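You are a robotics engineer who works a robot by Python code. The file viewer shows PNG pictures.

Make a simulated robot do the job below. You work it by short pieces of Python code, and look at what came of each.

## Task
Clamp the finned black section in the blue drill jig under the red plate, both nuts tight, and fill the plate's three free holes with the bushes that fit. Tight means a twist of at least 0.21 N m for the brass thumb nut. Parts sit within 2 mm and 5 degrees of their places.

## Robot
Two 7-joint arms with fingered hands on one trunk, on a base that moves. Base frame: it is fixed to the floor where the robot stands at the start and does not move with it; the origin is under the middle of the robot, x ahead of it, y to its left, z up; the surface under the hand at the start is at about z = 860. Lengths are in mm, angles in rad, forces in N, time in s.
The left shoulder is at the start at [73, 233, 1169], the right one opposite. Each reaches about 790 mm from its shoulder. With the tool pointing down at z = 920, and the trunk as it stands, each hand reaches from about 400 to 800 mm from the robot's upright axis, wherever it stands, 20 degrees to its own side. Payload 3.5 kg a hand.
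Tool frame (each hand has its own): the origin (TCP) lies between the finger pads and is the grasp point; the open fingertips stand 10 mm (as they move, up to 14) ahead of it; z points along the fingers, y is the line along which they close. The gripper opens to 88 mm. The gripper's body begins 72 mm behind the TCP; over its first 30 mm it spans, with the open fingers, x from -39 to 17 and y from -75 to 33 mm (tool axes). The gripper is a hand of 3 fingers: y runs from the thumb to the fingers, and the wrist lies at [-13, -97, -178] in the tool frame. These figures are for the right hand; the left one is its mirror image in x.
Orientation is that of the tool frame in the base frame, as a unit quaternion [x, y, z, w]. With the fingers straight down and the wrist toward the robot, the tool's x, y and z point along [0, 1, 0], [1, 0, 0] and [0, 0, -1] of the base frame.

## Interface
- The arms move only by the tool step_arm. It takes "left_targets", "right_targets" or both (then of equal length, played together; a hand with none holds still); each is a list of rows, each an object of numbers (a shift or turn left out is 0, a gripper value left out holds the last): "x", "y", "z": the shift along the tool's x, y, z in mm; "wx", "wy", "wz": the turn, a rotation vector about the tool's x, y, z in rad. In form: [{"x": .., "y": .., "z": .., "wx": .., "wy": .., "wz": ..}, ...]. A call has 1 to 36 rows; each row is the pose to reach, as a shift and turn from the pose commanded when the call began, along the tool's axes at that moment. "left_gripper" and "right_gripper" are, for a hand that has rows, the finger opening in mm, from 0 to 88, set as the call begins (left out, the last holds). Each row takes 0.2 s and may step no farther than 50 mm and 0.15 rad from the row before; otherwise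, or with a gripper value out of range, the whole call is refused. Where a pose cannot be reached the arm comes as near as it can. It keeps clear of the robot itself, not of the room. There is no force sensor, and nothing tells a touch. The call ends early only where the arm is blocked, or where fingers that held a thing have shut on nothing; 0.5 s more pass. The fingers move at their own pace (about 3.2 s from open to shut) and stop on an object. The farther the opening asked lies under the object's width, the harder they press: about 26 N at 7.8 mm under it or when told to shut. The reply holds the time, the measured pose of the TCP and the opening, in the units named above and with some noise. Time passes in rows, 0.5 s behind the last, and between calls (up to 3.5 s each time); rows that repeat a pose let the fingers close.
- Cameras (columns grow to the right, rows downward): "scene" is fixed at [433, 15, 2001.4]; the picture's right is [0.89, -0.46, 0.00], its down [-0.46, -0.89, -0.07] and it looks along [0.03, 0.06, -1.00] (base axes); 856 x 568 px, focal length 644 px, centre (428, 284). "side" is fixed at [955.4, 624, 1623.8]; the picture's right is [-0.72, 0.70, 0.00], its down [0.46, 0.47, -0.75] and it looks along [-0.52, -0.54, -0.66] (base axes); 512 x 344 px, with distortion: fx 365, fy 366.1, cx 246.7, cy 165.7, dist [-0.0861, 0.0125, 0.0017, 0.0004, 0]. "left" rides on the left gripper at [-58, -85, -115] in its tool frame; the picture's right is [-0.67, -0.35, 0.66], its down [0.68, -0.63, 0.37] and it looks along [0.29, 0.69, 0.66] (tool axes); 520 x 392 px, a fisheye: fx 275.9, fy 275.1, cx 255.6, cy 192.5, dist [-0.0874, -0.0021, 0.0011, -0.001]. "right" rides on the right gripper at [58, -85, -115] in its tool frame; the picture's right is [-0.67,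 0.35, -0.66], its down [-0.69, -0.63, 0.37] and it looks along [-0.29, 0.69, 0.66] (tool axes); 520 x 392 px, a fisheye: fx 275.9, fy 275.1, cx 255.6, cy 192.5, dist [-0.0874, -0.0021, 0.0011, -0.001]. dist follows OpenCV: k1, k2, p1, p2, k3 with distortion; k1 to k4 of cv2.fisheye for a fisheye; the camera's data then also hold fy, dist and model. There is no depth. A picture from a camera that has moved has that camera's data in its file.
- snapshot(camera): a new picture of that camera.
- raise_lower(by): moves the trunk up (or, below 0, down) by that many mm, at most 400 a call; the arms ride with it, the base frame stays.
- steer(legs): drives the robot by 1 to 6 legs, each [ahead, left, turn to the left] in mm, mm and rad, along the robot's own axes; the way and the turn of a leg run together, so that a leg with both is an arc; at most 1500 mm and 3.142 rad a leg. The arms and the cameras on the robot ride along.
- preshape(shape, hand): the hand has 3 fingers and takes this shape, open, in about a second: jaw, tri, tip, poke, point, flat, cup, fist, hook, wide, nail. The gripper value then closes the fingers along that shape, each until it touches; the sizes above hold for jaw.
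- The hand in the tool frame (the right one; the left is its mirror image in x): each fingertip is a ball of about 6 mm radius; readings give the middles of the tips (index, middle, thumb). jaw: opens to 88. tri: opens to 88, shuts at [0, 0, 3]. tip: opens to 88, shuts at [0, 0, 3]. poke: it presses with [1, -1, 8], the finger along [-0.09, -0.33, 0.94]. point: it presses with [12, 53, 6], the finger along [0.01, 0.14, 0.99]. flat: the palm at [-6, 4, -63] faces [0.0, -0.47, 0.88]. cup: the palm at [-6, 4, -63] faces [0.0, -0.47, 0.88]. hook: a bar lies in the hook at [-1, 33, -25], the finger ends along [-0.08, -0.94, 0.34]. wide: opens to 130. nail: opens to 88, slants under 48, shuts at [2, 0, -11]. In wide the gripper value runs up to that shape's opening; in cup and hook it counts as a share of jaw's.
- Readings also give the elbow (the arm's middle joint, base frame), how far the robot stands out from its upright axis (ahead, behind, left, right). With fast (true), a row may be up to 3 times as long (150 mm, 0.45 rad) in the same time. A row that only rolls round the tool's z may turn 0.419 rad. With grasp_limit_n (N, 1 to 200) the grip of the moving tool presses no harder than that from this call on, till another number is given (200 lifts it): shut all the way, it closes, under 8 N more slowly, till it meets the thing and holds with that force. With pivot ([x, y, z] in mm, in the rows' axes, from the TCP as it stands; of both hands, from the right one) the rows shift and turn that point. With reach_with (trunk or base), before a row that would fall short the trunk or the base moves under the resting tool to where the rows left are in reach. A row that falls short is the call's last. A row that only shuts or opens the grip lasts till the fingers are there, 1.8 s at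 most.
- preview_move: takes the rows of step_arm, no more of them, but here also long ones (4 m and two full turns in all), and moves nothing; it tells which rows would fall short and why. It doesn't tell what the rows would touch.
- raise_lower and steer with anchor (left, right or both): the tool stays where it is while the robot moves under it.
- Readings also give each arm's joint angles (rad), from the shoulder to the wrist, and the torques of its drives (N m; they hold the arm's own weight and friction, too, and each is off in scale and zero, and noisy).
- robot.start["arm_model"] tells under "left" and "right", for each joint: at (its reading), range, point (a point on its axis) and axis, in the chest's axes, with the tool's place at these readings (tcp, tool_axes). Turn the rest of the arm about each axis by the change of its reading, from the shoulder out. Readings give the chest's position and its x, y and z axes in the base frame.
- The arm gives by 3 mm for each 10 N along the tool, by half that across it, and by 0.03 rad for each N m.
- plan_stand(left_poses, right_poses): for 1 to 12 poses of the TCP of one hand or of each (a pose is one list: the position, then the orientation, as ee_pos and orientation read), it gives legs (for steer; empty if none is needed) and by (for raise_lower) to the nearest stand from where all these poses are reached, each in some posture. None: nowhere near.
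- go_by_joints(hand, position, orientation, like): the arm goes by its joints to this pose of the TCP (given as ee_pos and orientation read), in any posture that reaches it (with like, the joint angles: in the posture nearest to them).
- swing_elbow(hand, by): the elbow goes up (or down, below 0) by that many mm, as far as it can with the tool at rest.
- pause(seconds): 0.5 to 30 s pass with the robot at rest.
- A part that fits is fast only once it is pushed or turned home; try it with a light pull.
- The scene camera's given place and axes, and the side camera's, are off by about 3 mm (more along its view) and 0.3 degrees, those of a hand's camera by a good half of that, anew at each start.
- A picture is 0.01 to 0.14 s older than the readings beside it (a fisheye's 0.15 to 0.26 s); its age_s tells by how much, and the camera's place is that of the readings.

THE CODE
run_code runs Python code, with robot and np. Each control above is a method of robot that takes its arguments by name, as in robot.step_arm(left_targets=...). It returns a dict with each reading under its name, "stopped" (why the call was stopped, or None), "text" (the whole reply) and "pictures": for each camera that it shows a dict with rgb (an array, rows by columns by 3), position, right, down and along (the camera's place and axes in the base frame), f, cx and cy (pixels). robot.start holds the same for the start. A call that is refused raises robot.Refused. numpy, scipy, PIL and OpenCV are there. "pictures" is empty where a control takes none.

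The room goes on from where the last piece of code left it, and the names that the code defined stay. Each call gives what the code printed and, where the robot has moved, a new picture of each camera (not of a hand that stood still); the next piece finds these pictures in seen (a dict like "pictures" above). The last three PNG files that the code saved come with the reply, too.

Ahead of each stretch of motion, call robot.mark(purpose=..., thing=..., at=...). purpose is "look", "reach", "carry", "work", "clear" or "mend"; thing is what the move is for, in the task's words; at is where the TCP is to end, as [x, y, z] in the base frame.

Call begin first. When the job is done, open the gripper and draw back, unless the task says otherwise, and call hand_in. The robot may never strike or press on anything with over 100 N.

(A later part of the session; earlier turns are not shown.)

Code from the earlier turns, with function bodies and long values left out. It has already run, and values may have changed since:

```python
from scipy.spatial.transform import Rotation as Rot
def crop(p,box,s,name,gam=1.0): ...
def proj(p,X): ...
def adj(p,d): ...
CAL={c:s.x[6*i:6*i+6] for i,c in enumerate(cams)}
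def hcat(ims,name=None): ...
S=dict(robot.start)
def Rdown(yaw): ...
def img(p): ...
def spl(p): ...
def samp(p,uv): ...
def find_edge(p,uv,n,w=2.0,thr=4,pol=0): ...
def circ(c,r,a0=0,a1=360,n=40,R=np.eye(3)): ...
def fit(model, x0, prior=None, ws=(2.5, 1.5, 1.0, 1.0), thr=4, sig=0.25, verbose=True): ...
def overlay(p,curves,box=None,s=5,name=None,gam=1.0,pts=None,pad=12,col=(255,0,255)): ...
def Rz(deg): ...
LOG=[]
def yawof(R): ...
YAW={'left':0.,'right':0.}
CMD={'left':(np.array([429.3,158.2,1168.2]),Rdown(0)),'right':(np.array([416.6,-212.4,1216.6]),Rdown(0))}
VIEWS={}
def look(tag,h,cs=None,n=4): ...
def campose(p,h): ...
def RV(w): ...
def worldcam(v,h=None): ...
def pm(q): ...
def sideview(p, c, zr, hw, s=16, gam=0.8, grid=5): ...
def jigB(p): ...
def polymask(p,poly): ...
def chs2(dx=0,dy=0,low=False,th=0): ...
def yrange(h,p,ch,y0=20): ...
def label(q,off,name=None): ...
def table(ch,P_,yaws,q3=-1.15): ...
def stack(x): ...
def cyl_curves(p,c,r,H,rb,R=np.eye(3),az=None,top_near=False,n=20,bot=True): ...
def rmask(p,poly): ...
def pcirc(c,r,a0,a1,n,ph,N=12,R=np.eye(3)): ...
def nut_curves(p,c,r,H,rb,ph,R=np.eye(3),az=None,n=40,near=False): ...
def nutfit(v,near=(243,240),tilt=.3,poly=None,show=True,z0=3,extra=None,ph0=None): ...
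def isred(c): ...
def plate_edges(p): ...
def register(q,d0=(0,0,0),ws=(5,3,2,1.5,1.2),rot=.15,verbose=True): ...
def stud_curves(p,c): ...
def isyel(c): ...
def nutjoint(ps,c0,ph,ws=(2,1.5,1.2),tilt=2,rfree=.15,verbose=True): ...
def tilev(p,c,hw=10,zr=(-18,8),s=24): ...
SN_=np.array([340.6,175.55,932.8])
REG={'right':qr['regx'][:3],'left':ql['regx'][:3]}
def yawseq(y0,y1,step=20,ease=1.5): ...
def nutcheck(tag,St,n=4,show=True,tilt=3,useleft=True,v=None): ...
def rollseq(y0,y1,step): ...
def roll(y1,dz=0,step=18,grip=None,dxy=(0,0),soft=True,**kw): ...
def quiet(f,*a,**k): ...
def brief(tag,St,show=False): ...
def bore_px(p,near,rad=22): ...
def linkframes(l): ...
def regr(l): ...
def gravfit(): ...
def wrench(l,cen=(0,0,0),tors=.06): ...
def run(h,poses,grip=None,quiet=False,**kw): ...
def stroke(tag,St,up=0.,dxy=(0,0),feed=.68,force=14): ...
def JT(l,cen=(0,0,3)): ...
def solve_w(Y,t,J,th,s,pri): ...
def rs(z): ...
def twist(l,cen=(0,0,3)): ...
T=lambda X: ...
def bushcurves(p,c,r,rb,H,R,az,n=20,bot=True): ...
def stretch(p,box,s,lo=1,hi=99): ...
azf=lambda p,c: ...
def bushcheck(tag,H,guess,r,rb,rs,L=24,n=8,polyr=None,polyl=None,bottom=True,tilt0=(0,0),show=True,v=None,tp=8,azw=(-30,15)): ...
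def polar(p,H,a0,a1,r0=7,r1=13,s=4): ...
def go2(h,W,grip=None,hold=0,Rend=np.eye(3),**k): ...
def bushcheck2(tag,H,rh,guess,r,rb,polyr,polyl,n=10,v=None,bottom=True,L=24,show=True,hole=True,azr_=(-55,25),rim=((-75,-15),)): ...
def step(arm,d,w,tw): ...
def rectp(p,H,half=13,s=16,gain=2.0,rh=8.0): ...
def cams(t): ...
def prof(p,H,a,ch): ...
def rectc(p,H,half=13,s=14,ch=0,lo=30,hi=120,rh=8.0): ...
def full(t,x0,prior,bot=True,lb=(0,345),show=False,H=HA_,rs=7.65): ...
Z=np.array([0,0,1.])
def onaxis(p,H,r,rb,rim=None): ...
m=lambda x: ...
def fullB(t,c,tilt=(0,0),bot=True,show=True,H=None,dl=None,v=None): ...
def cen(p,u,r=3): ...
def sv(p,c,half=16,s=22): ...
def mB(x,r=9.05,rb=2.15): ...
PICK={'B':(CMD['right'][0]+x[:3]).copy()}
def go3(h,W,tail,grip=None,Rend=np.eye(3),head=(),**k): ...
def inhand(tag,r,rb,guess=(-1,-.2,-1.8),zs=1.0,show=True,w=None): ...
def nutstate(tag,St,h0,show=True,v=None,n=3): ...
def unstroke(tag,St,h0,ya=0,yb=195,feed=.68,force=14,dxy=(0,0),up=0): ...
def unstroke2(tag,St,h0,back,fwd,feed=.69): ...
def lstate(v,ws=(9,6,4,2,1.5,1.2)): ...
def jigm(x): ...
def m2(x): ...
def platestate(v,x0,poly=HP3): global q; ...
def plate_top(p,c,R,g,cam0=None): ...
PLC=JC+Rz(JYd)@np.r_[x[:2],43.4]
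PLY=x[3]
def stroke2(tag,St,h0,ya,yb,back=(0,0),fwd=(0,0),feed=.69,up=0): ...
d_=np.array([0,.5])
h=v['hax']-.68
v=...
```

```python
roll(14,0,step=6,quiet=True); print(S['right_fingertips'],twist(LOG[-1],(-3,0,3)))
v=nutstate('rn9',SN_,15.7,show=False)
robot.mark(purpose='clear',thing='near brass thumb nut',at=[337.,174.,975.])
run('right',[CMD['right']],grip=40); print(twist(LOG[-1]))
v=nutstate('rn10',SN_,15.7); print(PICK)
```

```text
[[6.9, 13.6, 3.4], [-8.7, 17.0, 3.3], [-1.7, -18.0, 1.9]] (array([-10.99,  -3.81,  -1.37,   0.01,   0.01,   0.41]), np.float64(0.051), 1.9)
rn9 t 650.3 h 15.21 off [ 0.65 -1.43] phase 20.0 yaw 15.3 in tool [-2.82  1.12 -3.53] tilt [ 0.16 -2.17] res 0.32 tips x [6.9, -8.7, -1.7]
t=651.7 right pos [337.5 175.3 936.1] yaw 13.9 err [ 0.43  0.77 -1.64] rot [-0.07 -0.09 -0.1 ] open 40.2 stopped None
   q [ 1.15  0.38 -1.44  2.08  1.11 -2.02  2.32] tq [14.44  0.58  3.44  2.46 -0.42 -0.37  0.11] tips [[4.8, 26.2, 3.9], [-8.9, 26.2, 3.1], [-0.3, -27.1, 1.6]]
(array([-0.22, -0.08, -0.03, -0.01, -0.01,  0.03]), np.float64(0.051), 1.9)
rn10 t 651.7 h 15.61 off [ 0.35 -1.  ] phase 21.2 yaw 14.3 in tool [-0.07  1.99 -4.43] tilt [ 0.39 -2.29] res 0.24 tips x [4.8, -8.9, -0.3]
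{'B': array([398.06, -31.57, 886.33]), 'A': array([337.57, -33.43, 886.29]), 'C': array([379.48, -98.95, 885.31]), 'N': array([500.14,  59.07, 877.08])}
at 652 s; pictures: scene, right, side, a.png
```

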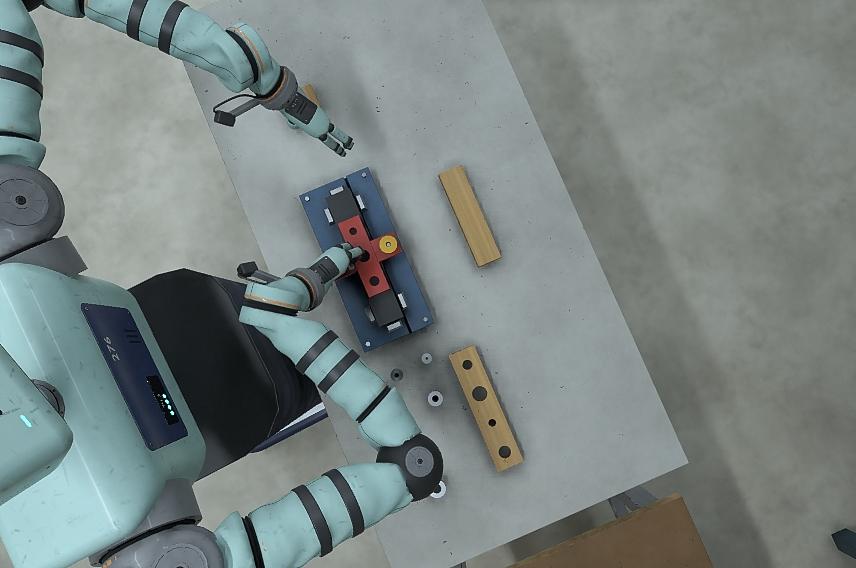

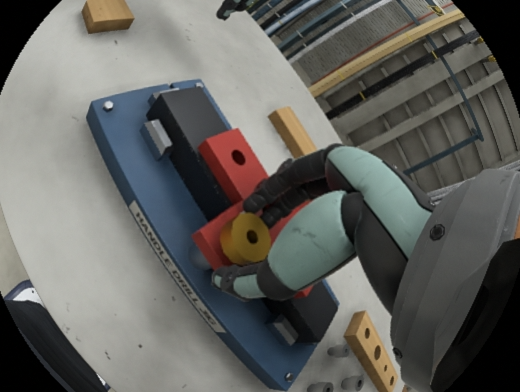

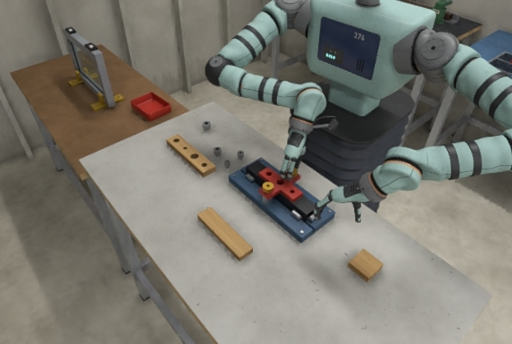

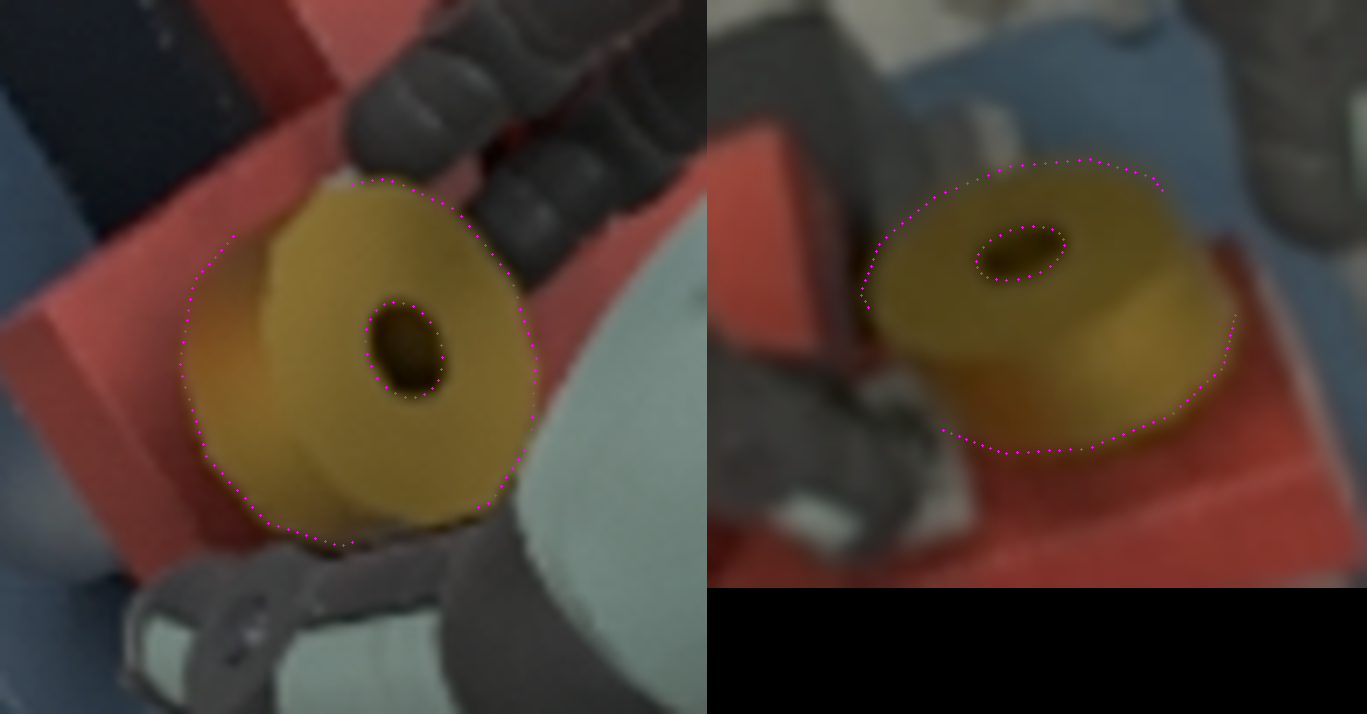

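```python
import inspect
v=look('z0','right',['right','left','scene','side'],4)
sc=adj(v['scene'],CAL['scene'])
HCm=PLC.copy(); HA_=PLC+Rz(PLY)@np.array([46,0,0.]); HB_=PLC+Rz(PLY)@np.array([-46,0,0.])
print(HCm,HA_,HB_)
cur=[circ(PICK[k]+[3.7,1.8,-1.9],r,n=16) for k,r in (('A',10.85),('B',9),('C',13))]+[circ(HCm,10.3,n=16),circ(HA_,8.3,n=16),circ(HB_,6.35,n=16)]
overlay(sc,cur,s=5,name='a.png',pad=40)
crop(v['side'],(0,0,512,344),2,'b.png')
hcat([crop(v['left'],(0,0,520,392),1.5,None,.8),crop(v['right'],(0,0,520,392),1.5,None,.8)],'c.png')
```

```text
[386.64 171.97 923.7 ] [383.62 126.07 923.7 ] [389.65 217.87 923.7 ]
at 652 s; pictures: a.png, b.png, c.png
```

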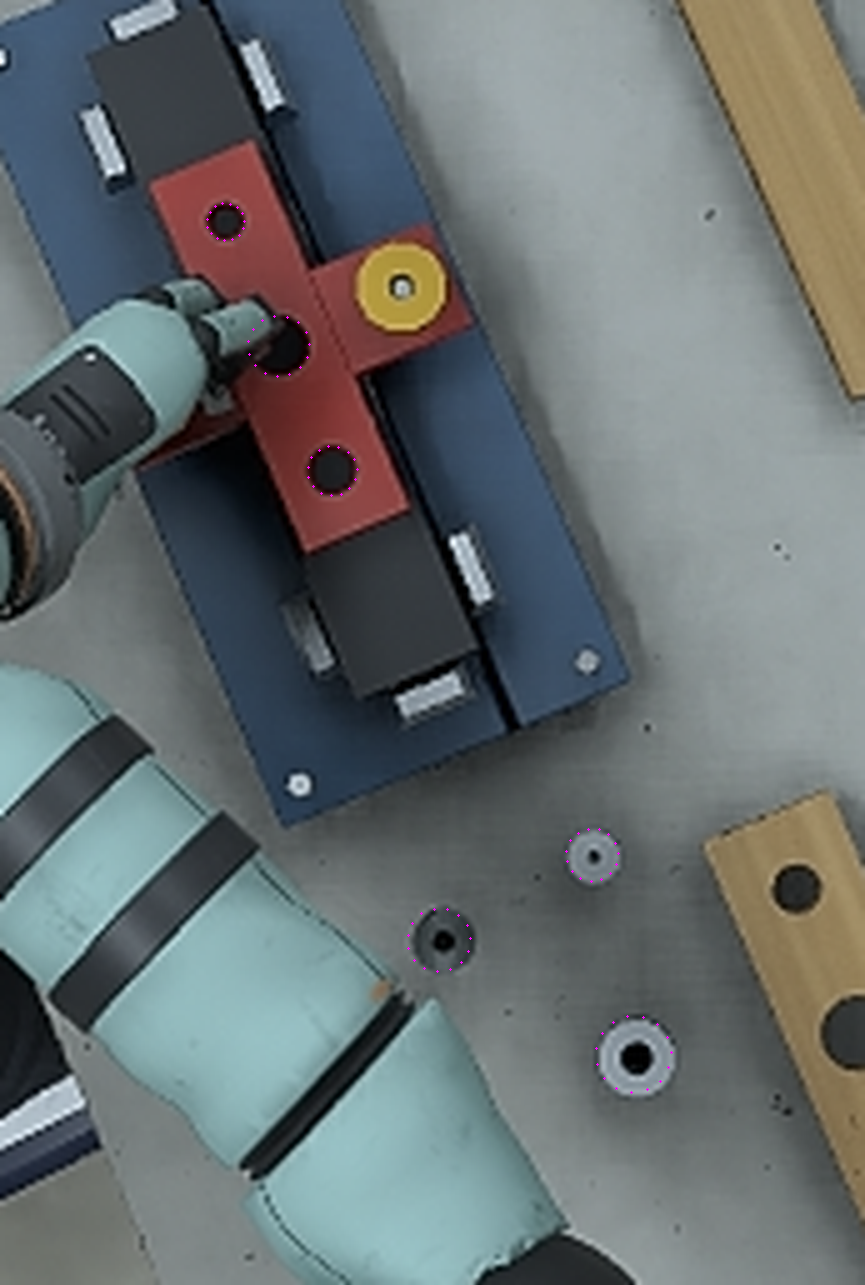

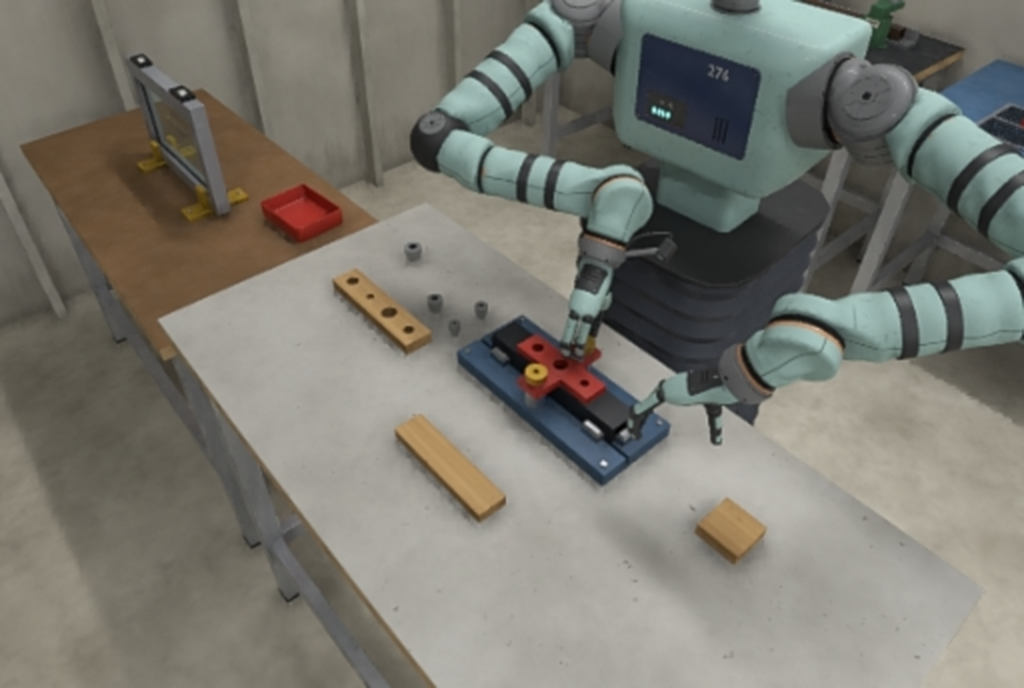

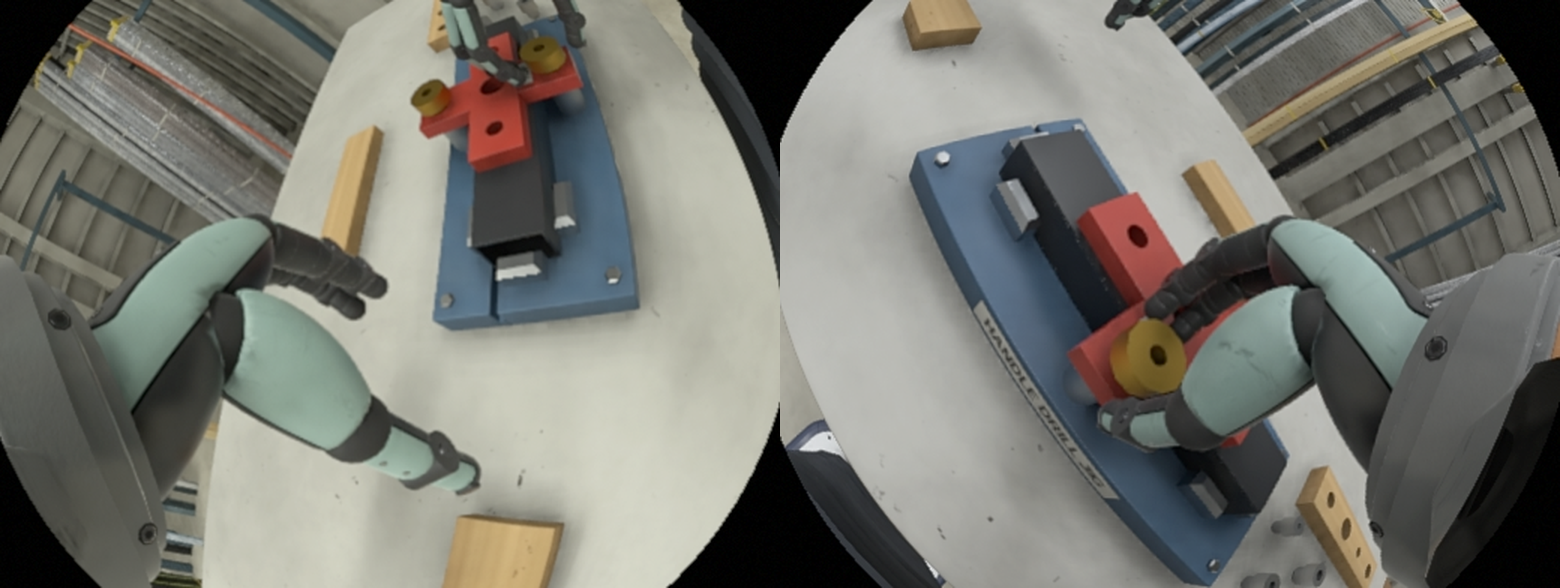

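```python
tg=PICK['A']-Rdown(42)@np.array([-1,-.2,-2]); print(tg)
robot.mark(purpose='reach',thing='bush for the right hole',at=[float(a) for a in tg])
p0=CMD['right'][0]
W=[(p0+[0,0,44],16),(np.r_[tg[:2]+[0,25],975],38),(np.r_[tg[:2],935],42),(tg+14*Z,42)]
go3('right',W,[-6*Z,-11*Z,-14*Z,-14*Z],head=[6*Z,16*Z])
w=inhand('A1',10.85,3.6)
```

```text
[337.05 -32.55 884.29]
t=655.8 right pos [336.8 -30.2 881.7] yaw 41.8 err [-0.25  2.35 -2.59] rot [ 0.41  0.07 -0.16] open 40.2 stopped None
   q [ 0.77  1.19 -1.35  2.28  0.67 -0.9   1.13] tq [10.57  7.19  2.94  2.92 -0.22  0.08  0.11] tips [[4.8, 26.2, 3.9], [-8.9, 26.2, 3.1], [-0.3, -27.1, 1.6]]
A1 in tool [-1.35  0.53 -2.72] rel [ 1.3  -0.65  2.72]
at 656 s; pictures: scene, right, side, a.png
```

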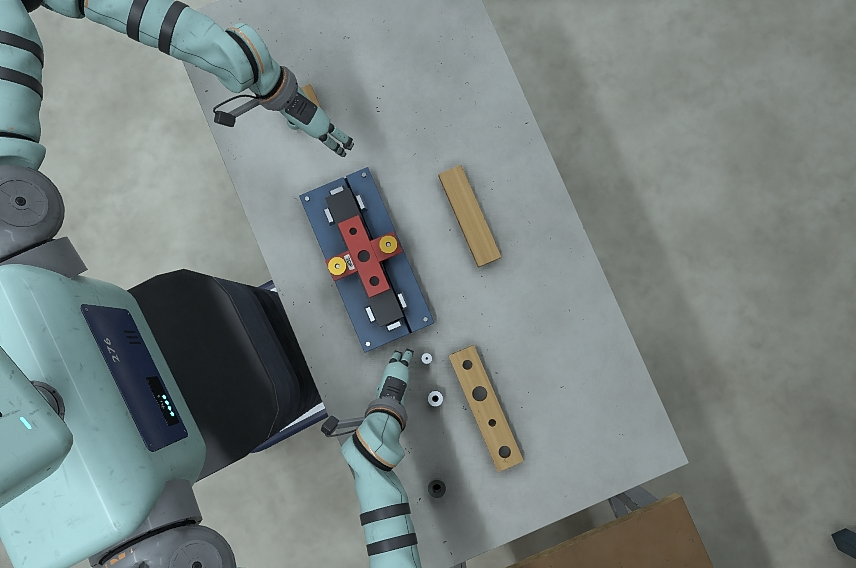

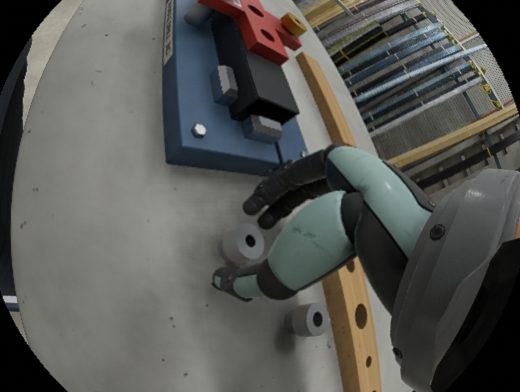

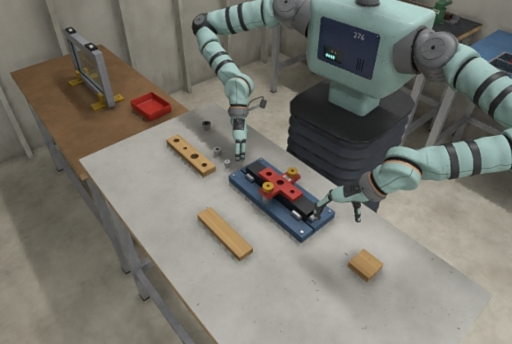

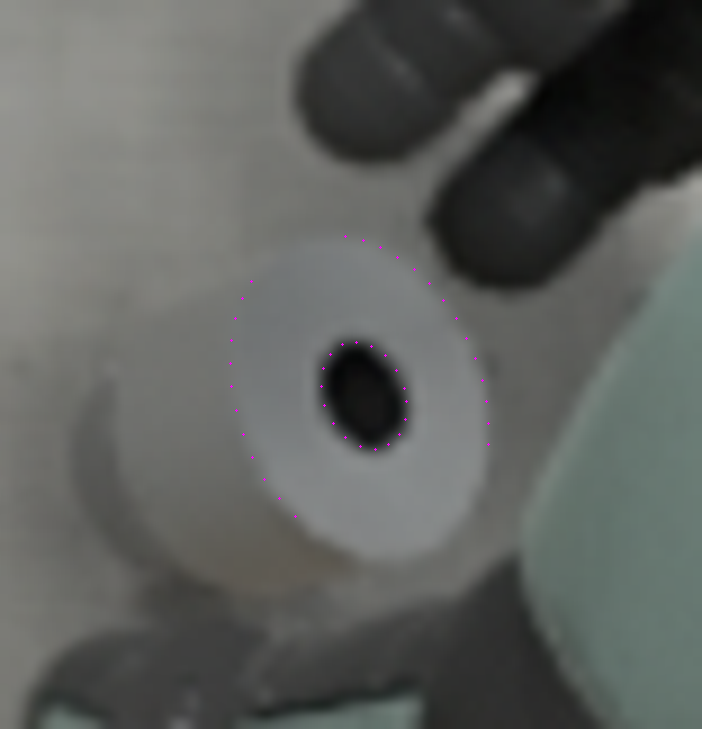

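```python
run('right',[CMD['right']],grip=0,grasp_limit_n=9)
w=inhand('A2',10.85,3.6,guess=(-1.3,.2,-2.6))
print(twist(LOG[-1]))
for t in ['a1','a2','a3','a4','a5','a6','a7','a8','a9','a10']:
    v=VIEWS[t]; print(t,v['cmd'][0],np.degrees(Rot.from_matrix(v['cmd'][1]@Rdown(yawof(v['cmd'][1])).T).as_rotvec()),yawof(v['cmd'][1]),v.get('x'),v.get('intool'),v['S'].get('right_opening'))
print(S.keys())
```

```text
t=657.7 right pos [336.8 -30.3 881.7] yaw 41.8 err [-0.25  2.25 -2.59] rot [ 0.41  0.07 -0.16] open 14.3 stopped None
   q [ 0.77  1.19 -1.35  2.28  0.67 -0.9   1.13] tq [10.76  7.16  2.74  2.48 -0.27  0.24  0.12] tips [[5.0, 11.3, 3.0], [-9.8, 12.1, 2.9], [0.4, -15.0, 1.7]]
A2 in tool [-3.14 -0.08 -1.56] rel [ 2.04 -2.39  1.55]
(array([ 0.5 ,  2.89,  3.57, -0.  ,  0.  ,  0.02]), np.float64(0.048), 0.5)
a1 [453.89 -71.5  918.39] [0. 0. 0.] 42.0 None None 33.9
a2 [454.41 -69.69 892.09] [0. 0. 0.] 42.0 None None 13.3
a3 [383.74 219.57 951.5 ] [0. 0. 0.] 42.0 [391.22 217.15 950.71   0.94   3.96   7.2   23.63] [-5.74 -0.43 -0.98] 13.2
a4 [382.25 220.62 948.86] [-0.9  -3.8  -0.06] 42.062288651577546 [389.15 217.54 948.39   0.81  -1.68   8.35  24.31] [-5.96 -0.58 -1.47] 13.2
a5 [382.35 220.87 943.86] [-0.9  -3.8  -0.06] 42.062288651577546 [389.36 218.46 945.99  -2.4   -0.76   6.8   24.  ] [-5.82 -0.28 -1.31] 13.6
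a6 [382.   219.85 944.05] [ 1.11 -2.87 -0.04] 49.98824132061282 [389.59 217.88 946.11  -1.67  -1.2    6.8   24.  ] [-5.46  0.08 -1.99] 12.3
a7 [381.7  220.95 945.05] [ 1.11 -2.87 -0.04] 49.98824132061282 [390.42 217.63 946.    -3.15  -1.71   6.8   24.  ] [-6.2   0.32 -1.22] 11.5
a8 [381.36 220.04 944.74] [-0.98 -4.87 -0.09] 50.115825409943355 [389.87 217.65 945.87  -2.55  -2.35   6.8   24.  ] [-6.88  0.66 -0.98] 11.4
a9 [381.   220.4  944.55] [ 2.61 -1.28  0.02] 49.88592414406449 [390.08 217.79 943.48  -0.15   0.52   6.8   24.  ] [-7.32  0.82 -1.31] 13.0
a10 [380.6  220.4  937.15] [ 2.61 -1.28  0.02] 49.88592414406449 [389.17 217.5  937.5   -2.55  -2.79   6.8   24.  ] [-6.54  0.42 -2.7 ] 30.8
dict_keys(['stopped', 'text', 'time', 'left_ee_pos', 'left_orientation', 'left_opening', 'left_shape', 'left_fingertips', 'left_joint angles', 'left_joint torques', 'left_elbow', 'right_ee_pos', 'right_orientation', 'right_opening', 'right_shape', 'right_fingertips', 'right_joint angles', 'right_joint torques', 'right_elbow', 'trunk travel left (down, up)', 'robot x, y, heading', 'stands out', 'chest position', 'chest axes', 'pictures', 'arm_model', "left joints allow a turn about the tool's z of", "right joints allow a turn about the tool's z of", 'stopped in row 5 (right hand)'])
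at 658 s; pictures: scene, right, side, a.png
```

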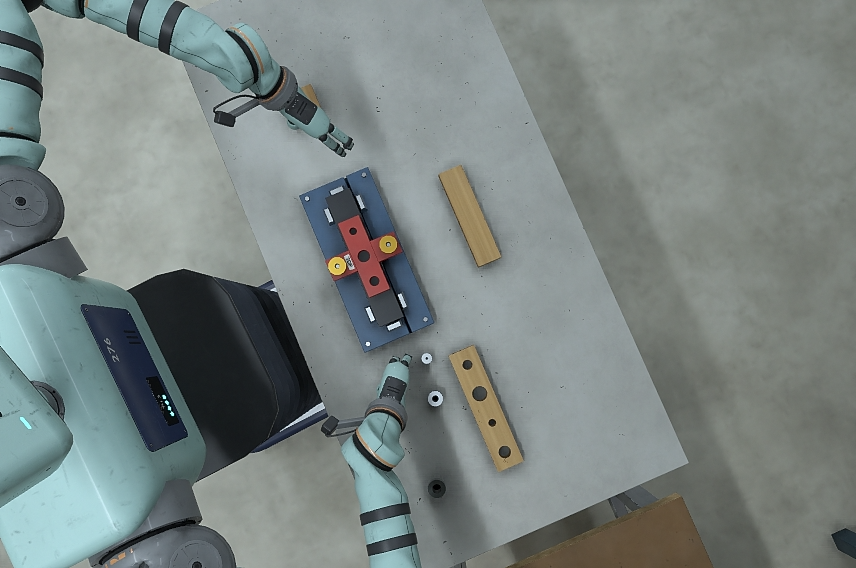

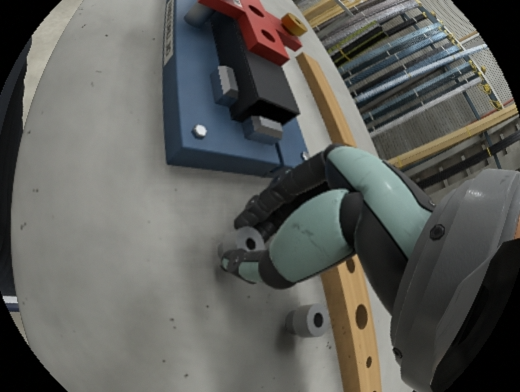

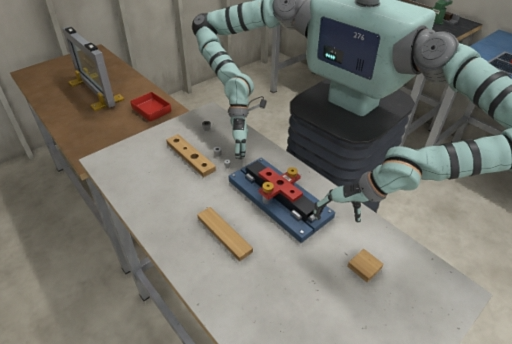

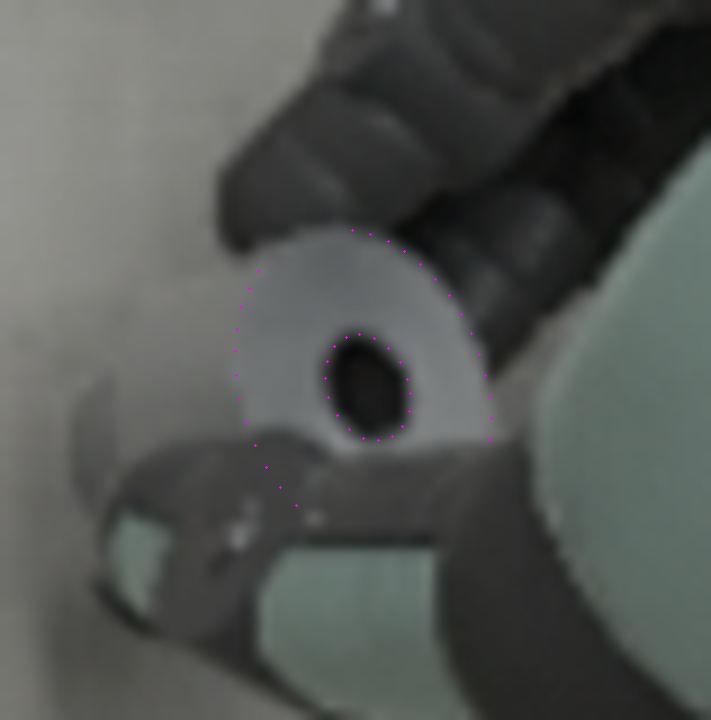

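```python
for t in ['b1b','b2','b3','b4','b5','b6','a3','a4','a5','c3','c4','c5']:
    v=VIEWS[t]
    if 'tcp' in v: print(t,v['cmd'][0],round(yawof(v['cmd'][1]),1),'tcp-cmd',v['tcp']-v['cmd'][0],'rot',np.degrees(Rot.from_matrix(v['Rt']@v['cmd'][1].T).as_rotvec()),'read-cmd',v['pose'][0]-v['cmd'][0],v.get('dl'))
w=inhand('A2',10.85,3.6,guess=(-2.3,.2,-2.4),zs=.3,w=VIEWS['A2'],show=False)
```

```text
b3 [378.49 123.79 949.9 ] 38.0 tcp-cmd [ 3.29  0.49 -0.77] rot [-0.01  0.04  0.09] read-cmd [1.01 2.51 0.2 ] [ 0.3  -0.69]
b4 [379.45 125.44 943.88] 37.9 tcp-cmd [ 3.24  1.16 -0.52] rot [-0.16 -0.18  0.24] read-cmd [0.85 2.56 1.32] [ 0.3  -0.69]
b5 [379.73 124.06 942.99] 38.0 tcp-cmd [3.38 1.26 0.05] rot [-0.46 -0.12  0.22] read-cmd [-0.73  2.74  1.21] [ 0.3  -0.69]
b6 [378.95 123.83 942.58] 37.9 tcp-cmd [3.43 0.92 0.07] rot [-0.05  0.09  0.37] read-cmd [0.15 3.17 0.92] [ 0.3  -0.69]
a3 [383.74 219.57 951.5 ] 42.0 tcp-cmd [ 3.94  2.12 -1.78] rot [-0.17  0.06  0.2 ] read-cmd [ 0.86  1.93 -0.5 ] None
a4 [382.25 220.62 948.86] 42.1 tcp-cmd [ 3.43  1.7  -2.25] rot [-0.19  0.12  0.12] read-cmd [-0.25  1.58 -1.36] None
a5 [382.35 220.87 943.86] 42.1 tcp-cmd [3.4  2.06 0.51] rot [-0.1  0.1  0.2] read-cmd [0.05 2.93 0.24] None
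c4 [379.73 172.43 947.38] 48.0 tcp-cmd [ 3.66  1.29 -1.92] rot [ 0.24 -0.11  0.25] read-cmd [-0.13  2.07 -0.58] None
c5 [379.73 173.73 941.38] 48.0 tcp-cmd [ 3.94  1.58 -0.32] rot [ 0.23 -0.2   0.28] read-cmd [-0.13  2.47  1.32] None
A2 in tool [-2.81 -0.57 -2.17] rel [ 1.45 -2.47  2.16]
at 658 s; pictures: none, as the robot has not moved
```

```python
it=np.array([-2.8,-.4,-2.0]); yw=42
tg=HA_+27*Z-Rdown(yw)@it-np.array([3.3,.8,-1.3]); print(tg)
robot.mark(purpose='carry',thing='bush for the right hole',at=[float(a) for a in tg-13*Z])
p0=CMD['right'][0]
W=[(np.r_[p0[:2]+[2,8],945],42),(np.r_[tg[:2]+[-8,-30],978],42),(tg+14*Z,yw)]
go3('right',W,[-7*Z,-12*Z,-14*Z,-14*Z],head=[5*Z,14*Z])
v=look('A3','right',['right','left'],12)
w=inhand('A3',10.85,3.6,guess=it,w=v,show=False)
qr=register(worldcam(v,'right'),REG['right'],ws=(7,5,3,2,1.5,1.2)); ql=register(worldcam(v,'left'),REG['left'])
hcat([overlay(p,[circ(HA_,8.3,n=24),circ(HA_+27*Z,10.85,n=24)],s=s_,gam=.8,pad=pad) for p,s_,pad in ((qr,11,12),(ql,16,8))],'a.png')
print(twist(LOG[-1]))
```

```text
[378.75 127.61 950.  ]
t=660.9 right pos [379.  130.6 949.6] yaw 41.8 err [ 0.25  2.99 -0.4 ] rot [ 0.3   0.12 -0.16] open 13.7 stopped None
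   q [ 1.13  0.7  -1.34  2.11  1.   -1.34  1.41] tq [15.2   3.54  4.    2.21 -0.36  0.02  0.11] tips [[4.8, 9.6, 3.2], [-9.1, 12.2, 4.3], [-0.8, -14.5, 2.1]]
A3 in tool [-4.2   0.55 -0.67] rel [ 3.22 -2.76  0.67]
reg [ 1.57 -0.65 -1.71 -0.02  0.02  0.24] n 221 med 0.12
reg [ 3.17 -2.61 -3.72  0.09  0.19  0.16] n 239 med 0.20
(array([ 0.01,  0.29, -0.18,  0.  , -0.  ,  0.02]), np.float64(0.048), 1.2)
at 661 s; pictures: scene, right, side, a.png
```

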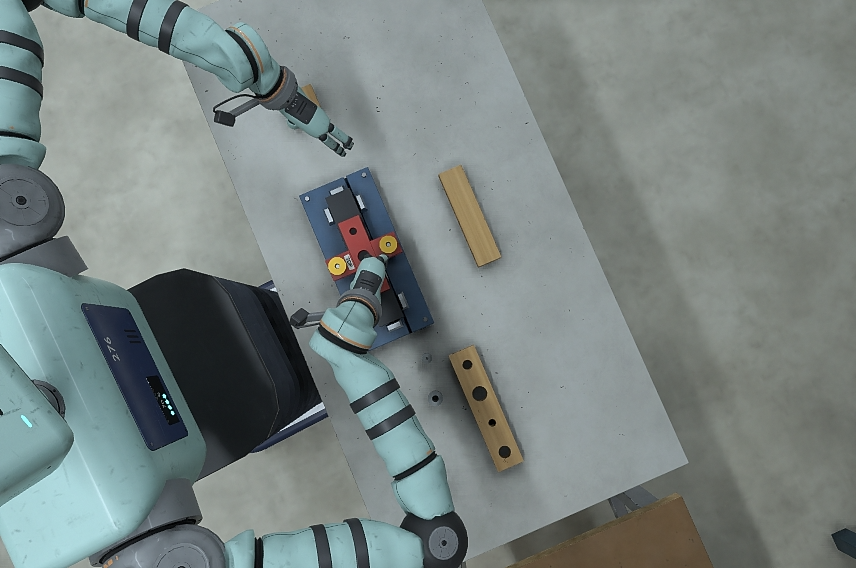

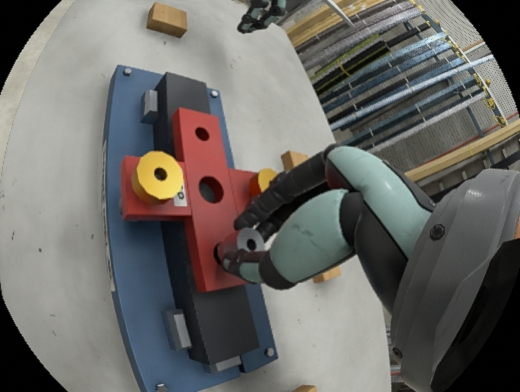

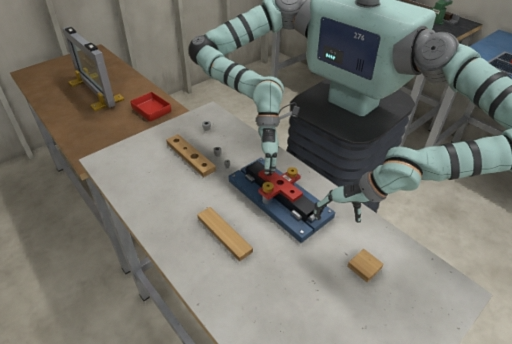

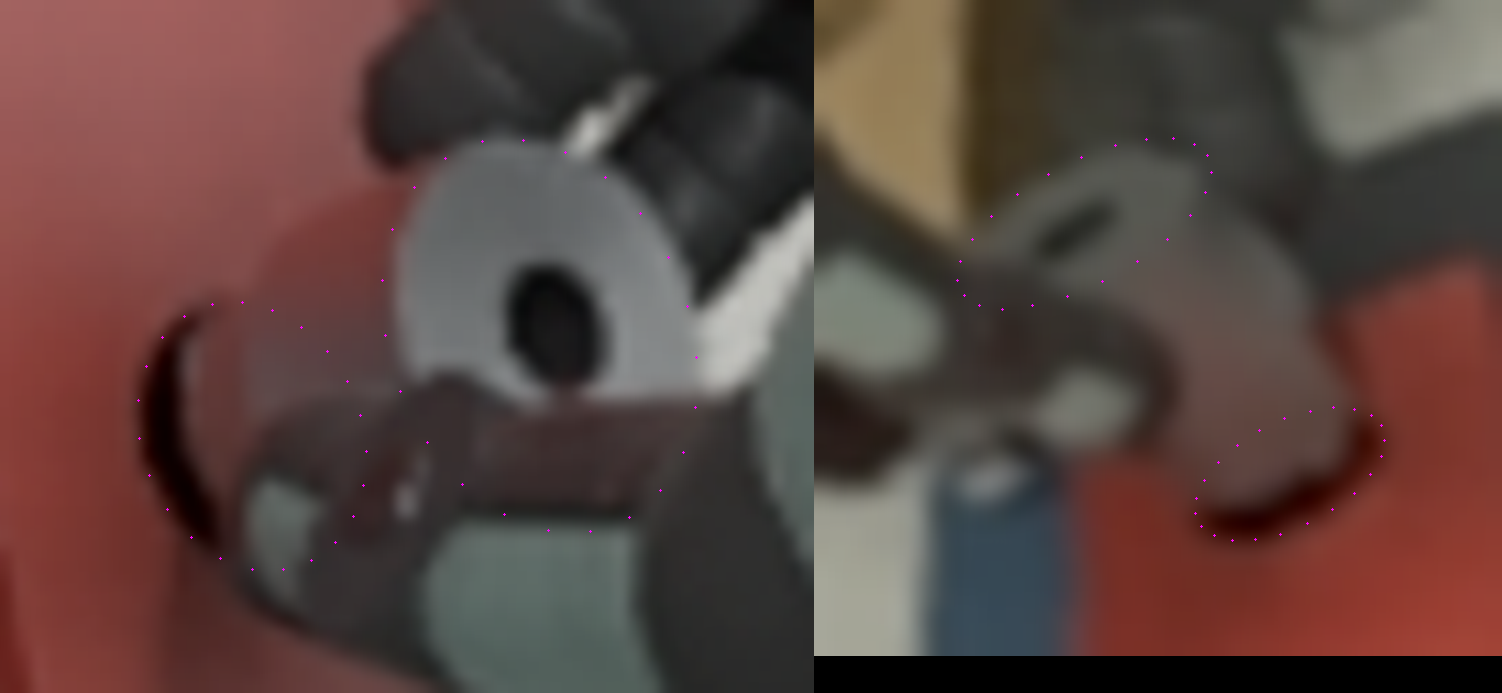

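```python
ql=register(worldcam(v,'left'),REG['left'],ws=(7,5,3,2,1.5,1.2))
hcat([overlay(p,[p['regX']]+[circ(HA_,8,n=24),circ(HCm,10,n=24),circ(HB_,6,n=24)],s=s_,gam=.8,pad=pad) for p,s_,pad in ((qr,5,8),(ql,8,8))],'a.png')
for nm,p in (('r',qr),('l',ql)):
    for H,rh in ((HCm,10),(HB_,6)):
        x=fit(lambda y:[(p,circ(H+np.r_[y[:2],0],y[2],0,350,36))],[0,0,rh],prior=[2,2,1],ws=(1.5,1.2,1,.8),verbose=False); print(nm,rh,x,fit.sd)
```

```text
reg [ 3.17 -2.61 -3.72  0.09  0.19  0.16] n 239 med 0.20
r 10 [-0.03 -0.01 10.27] [0.06 0.06 0.04]
r 6 [0.02 0.02 6.22] [0.07 0.06 0.05]
l 10 [-0.03  0.32  9.82] [0.09 0.12 0.07]
l 6 [0.01 0.25 5.91] [0.07 0.08 0.05]
at 661 s; pictures: a.png
```

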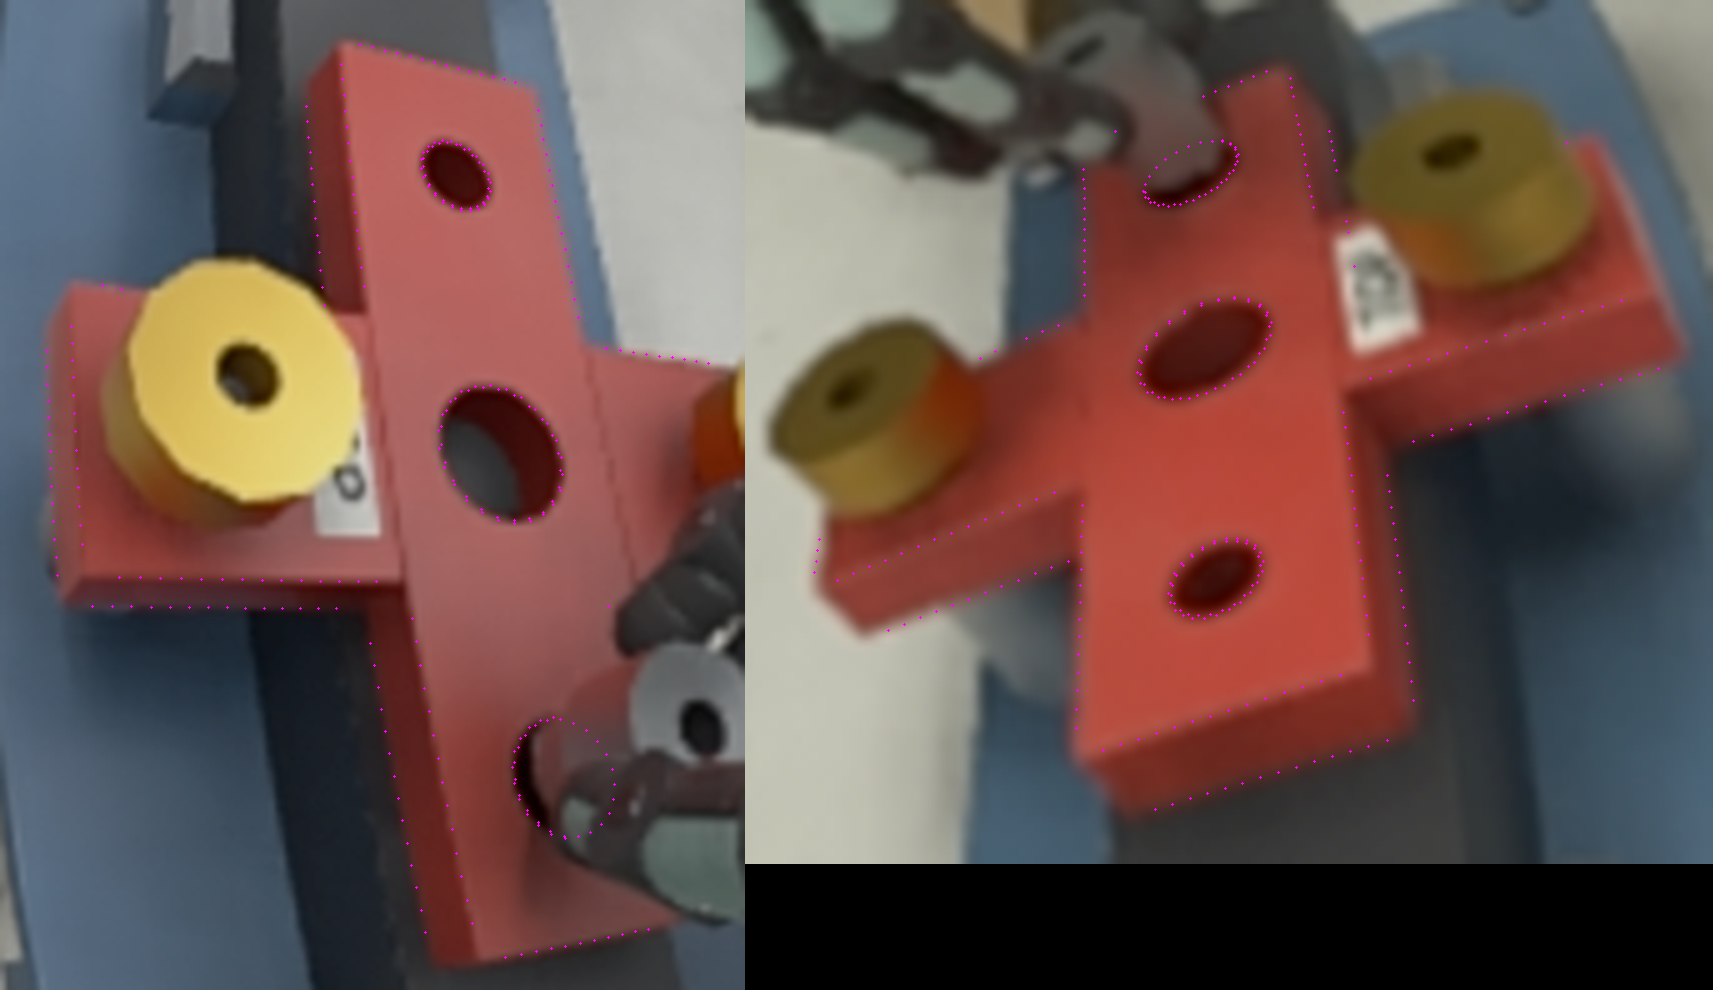

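```python
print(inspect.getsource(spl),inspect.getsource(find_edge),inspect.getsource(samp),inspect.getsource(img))
def lin(p,g=2.2,ref=110.):
    q=dict(p); q['f32']=ref*(p['f32']/ref)**g; q.pop('spl',None); spl(q); return q
for g in (1,1.6,2.2):
  for nm,p in (('r',lin(qr,g)),('l',lin(ql,g))):
    for H,rh in ((HCm,10),(HB_,6)):
        x=fit(lambda y:[(p,circ(H+np.r_[y[:2],0],y[2],0,350,36))],[0,0,rh],prior=[2,2,1],ws=(1.5,1.2,1,.8),verbose=False); print(g,nm,rh,x,fit.sd)
print(azf(qr,HA_),azf(ql,HA_),qr['position']-HA_,ql['position']-HA_)
```

```text
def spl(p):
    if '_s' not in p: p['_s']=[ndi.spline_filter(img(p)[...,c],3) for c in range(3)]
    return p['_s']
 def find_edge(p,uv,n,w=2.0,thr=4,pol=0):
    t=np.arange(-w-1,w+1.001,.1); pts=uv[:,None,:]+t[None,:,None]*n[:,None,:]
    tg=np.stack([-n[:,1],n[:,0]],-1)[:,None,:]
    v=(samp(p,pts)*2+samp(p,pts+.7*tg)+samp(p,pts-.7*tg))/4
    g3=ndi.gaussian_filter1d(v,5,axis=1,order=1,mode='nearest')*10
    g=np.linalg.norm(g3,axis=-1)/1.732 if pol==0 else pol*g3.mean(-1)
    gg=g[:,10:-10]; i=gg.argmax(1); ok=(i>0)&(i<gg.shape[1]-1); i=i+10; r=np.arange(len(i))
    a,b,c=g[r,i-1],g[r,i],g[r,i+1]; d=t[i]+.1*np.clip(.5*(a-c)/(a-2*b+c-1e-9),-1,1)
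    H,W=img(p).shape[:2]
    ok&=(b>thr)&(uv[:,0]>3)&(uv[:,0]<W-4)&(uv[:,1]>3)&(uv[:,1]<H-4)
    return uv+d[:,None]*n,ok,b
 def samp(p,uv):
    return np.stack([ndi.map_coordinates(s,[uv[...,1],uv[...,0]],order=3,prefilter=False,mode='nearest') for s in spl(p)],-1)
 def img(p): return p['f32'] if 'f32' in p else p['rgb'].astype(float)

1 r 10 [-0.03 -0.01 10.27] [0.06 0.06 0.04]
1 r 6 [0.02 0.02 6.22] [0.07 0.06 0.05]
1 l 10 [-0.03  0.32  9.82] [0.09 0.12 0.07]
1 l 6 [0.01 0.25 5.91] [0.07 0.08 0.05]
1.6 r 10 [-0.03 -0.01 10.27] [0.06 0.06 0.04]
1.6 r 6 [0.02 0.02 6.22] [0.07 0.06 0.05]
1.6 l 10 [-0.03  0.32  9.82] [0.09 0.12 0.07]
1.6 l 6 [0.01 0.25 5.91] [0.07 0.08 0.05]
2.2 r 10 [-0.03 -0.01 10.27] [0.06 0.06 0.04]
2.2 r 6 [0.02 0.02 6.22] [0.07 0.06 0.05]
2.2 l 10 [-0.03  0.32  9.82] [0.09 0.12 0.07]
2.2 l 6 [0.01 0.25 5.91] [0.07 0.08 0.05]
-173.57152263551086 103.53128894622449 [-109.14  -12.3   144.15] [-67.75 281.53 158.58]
at 661 s; pictures: none, as the robot has not moved
```

```python
def lin(p,g=2.2,ref=110.):
    q=dict(p); q['f32']=ref*(p['f32']/ref)**g/g**.5; q.pop('_s',None); spl(q); return q
for g in (1,1.6,2.2):
  for nm,p in (('r',lin(qr,g)),('l',lin(ql,g))):
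    for H,rh in ((HCm,10),(HB_,6)):
        x=fit(lambda y:[(p,circ(H+np.r_[y[:2],0],y[2],0,350,36))],[0,0,rh],prior=[2,2,1],ws=(1.5,1.2,1,.8),verbose=False); print(g,nm,rh,x,fit.sd)
def cams(t,g=1.0):
    w=VIEWS[t]; q0=worldcam(w,'right'); qr=register(q0,REG['right'],ws=(7,5,3,2,1.5,1.2),verbose=False); ql=register(worldcam(w,'left'),np.array([3.2,-2.6,-3.5]),verbose=False)
    pt,Rt=campose(w['right'],'right'); D=RV(qr['regx'][3:]); w['tcp']=qr['position']+D@(pt-q0['position']); w['Rt']=D@Rt
    if g!=1: qr,ql=lin(qr,g),lin(ql,g)
    w['qr'],w['ql']=qr,ql; return qr,ql
def side(p,c,R,r,h0,h1,sg,n=6):
    d=R.T@(p['position']-c); a=np.arctan2(d[1],d[0])+sg*np.arccos(r/np.hypot(d[0],d[1]))
    return c+np.array([[r*np.cos(a),r*np.sin(a),-h] for h in np.linspace(h0,h1,n)])@R.T
qr,ql=cams('A3')
c=HA_+[.5,-.5,27]; R=np.eye(3)
def lab(p,s,pad):
    az=azf(p,c); cs=[circ(c,10.85,az-180,az+165,24),circ(c-13*Z,10.85,az-90,az+90,13),circ(c-23*Z,8,az-90,az+90,13),circ(HA_,8.3,az-90,az+90,13)]
    return overlay(p,cs,s=s,gam=.8,pad=pad,pts=[proj(p,circ(c,10.85,az+a,az+a,1))[0] for a in (0,30)])
hcat([lab(qr,13,8),lab(ql,20,6)],'a.png')
```

```text
1 r 10 [-0.03 -0.01 10.27] [0.06 0.06 0.04]
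1 r 6 [0.02 0.02 6.22] [0.07 0.06 0.05]
1 l 10 [-0.03  0.32  9.82] [0.09 0.12 0.07]
1 l 6 [0.01 0.25 5.91] [0.07 0.08 0.05]
1.6 r 10 [ 0.01  0.03 10.46] [0.06 0.05 0.04]
1.6 r 6 [0.03 0.07 6.45] [0.06 0.06 0.04]
1.6 l 10 [-0.01  0.37 10.08] [0.08 0.11 0.07]
1.6 l 6 [0.05 0.24 6.23] [0.07 0.08 0.05]
2.2 r 10 [ 0.02  0.07 10.6 ] [0.06 0.05 0.04]
2.2 r 6 [0.05 0.11 6.6 ] [0.06 0.06 0.04]
2.2 l 10 [ 0.   0.4 10.3] [0.08 0.11 0.07]
2.2 l 6 [0.06 0.23 6.47] [0.07 0.08 0.05]
at 661 s; pictures: a.png
```

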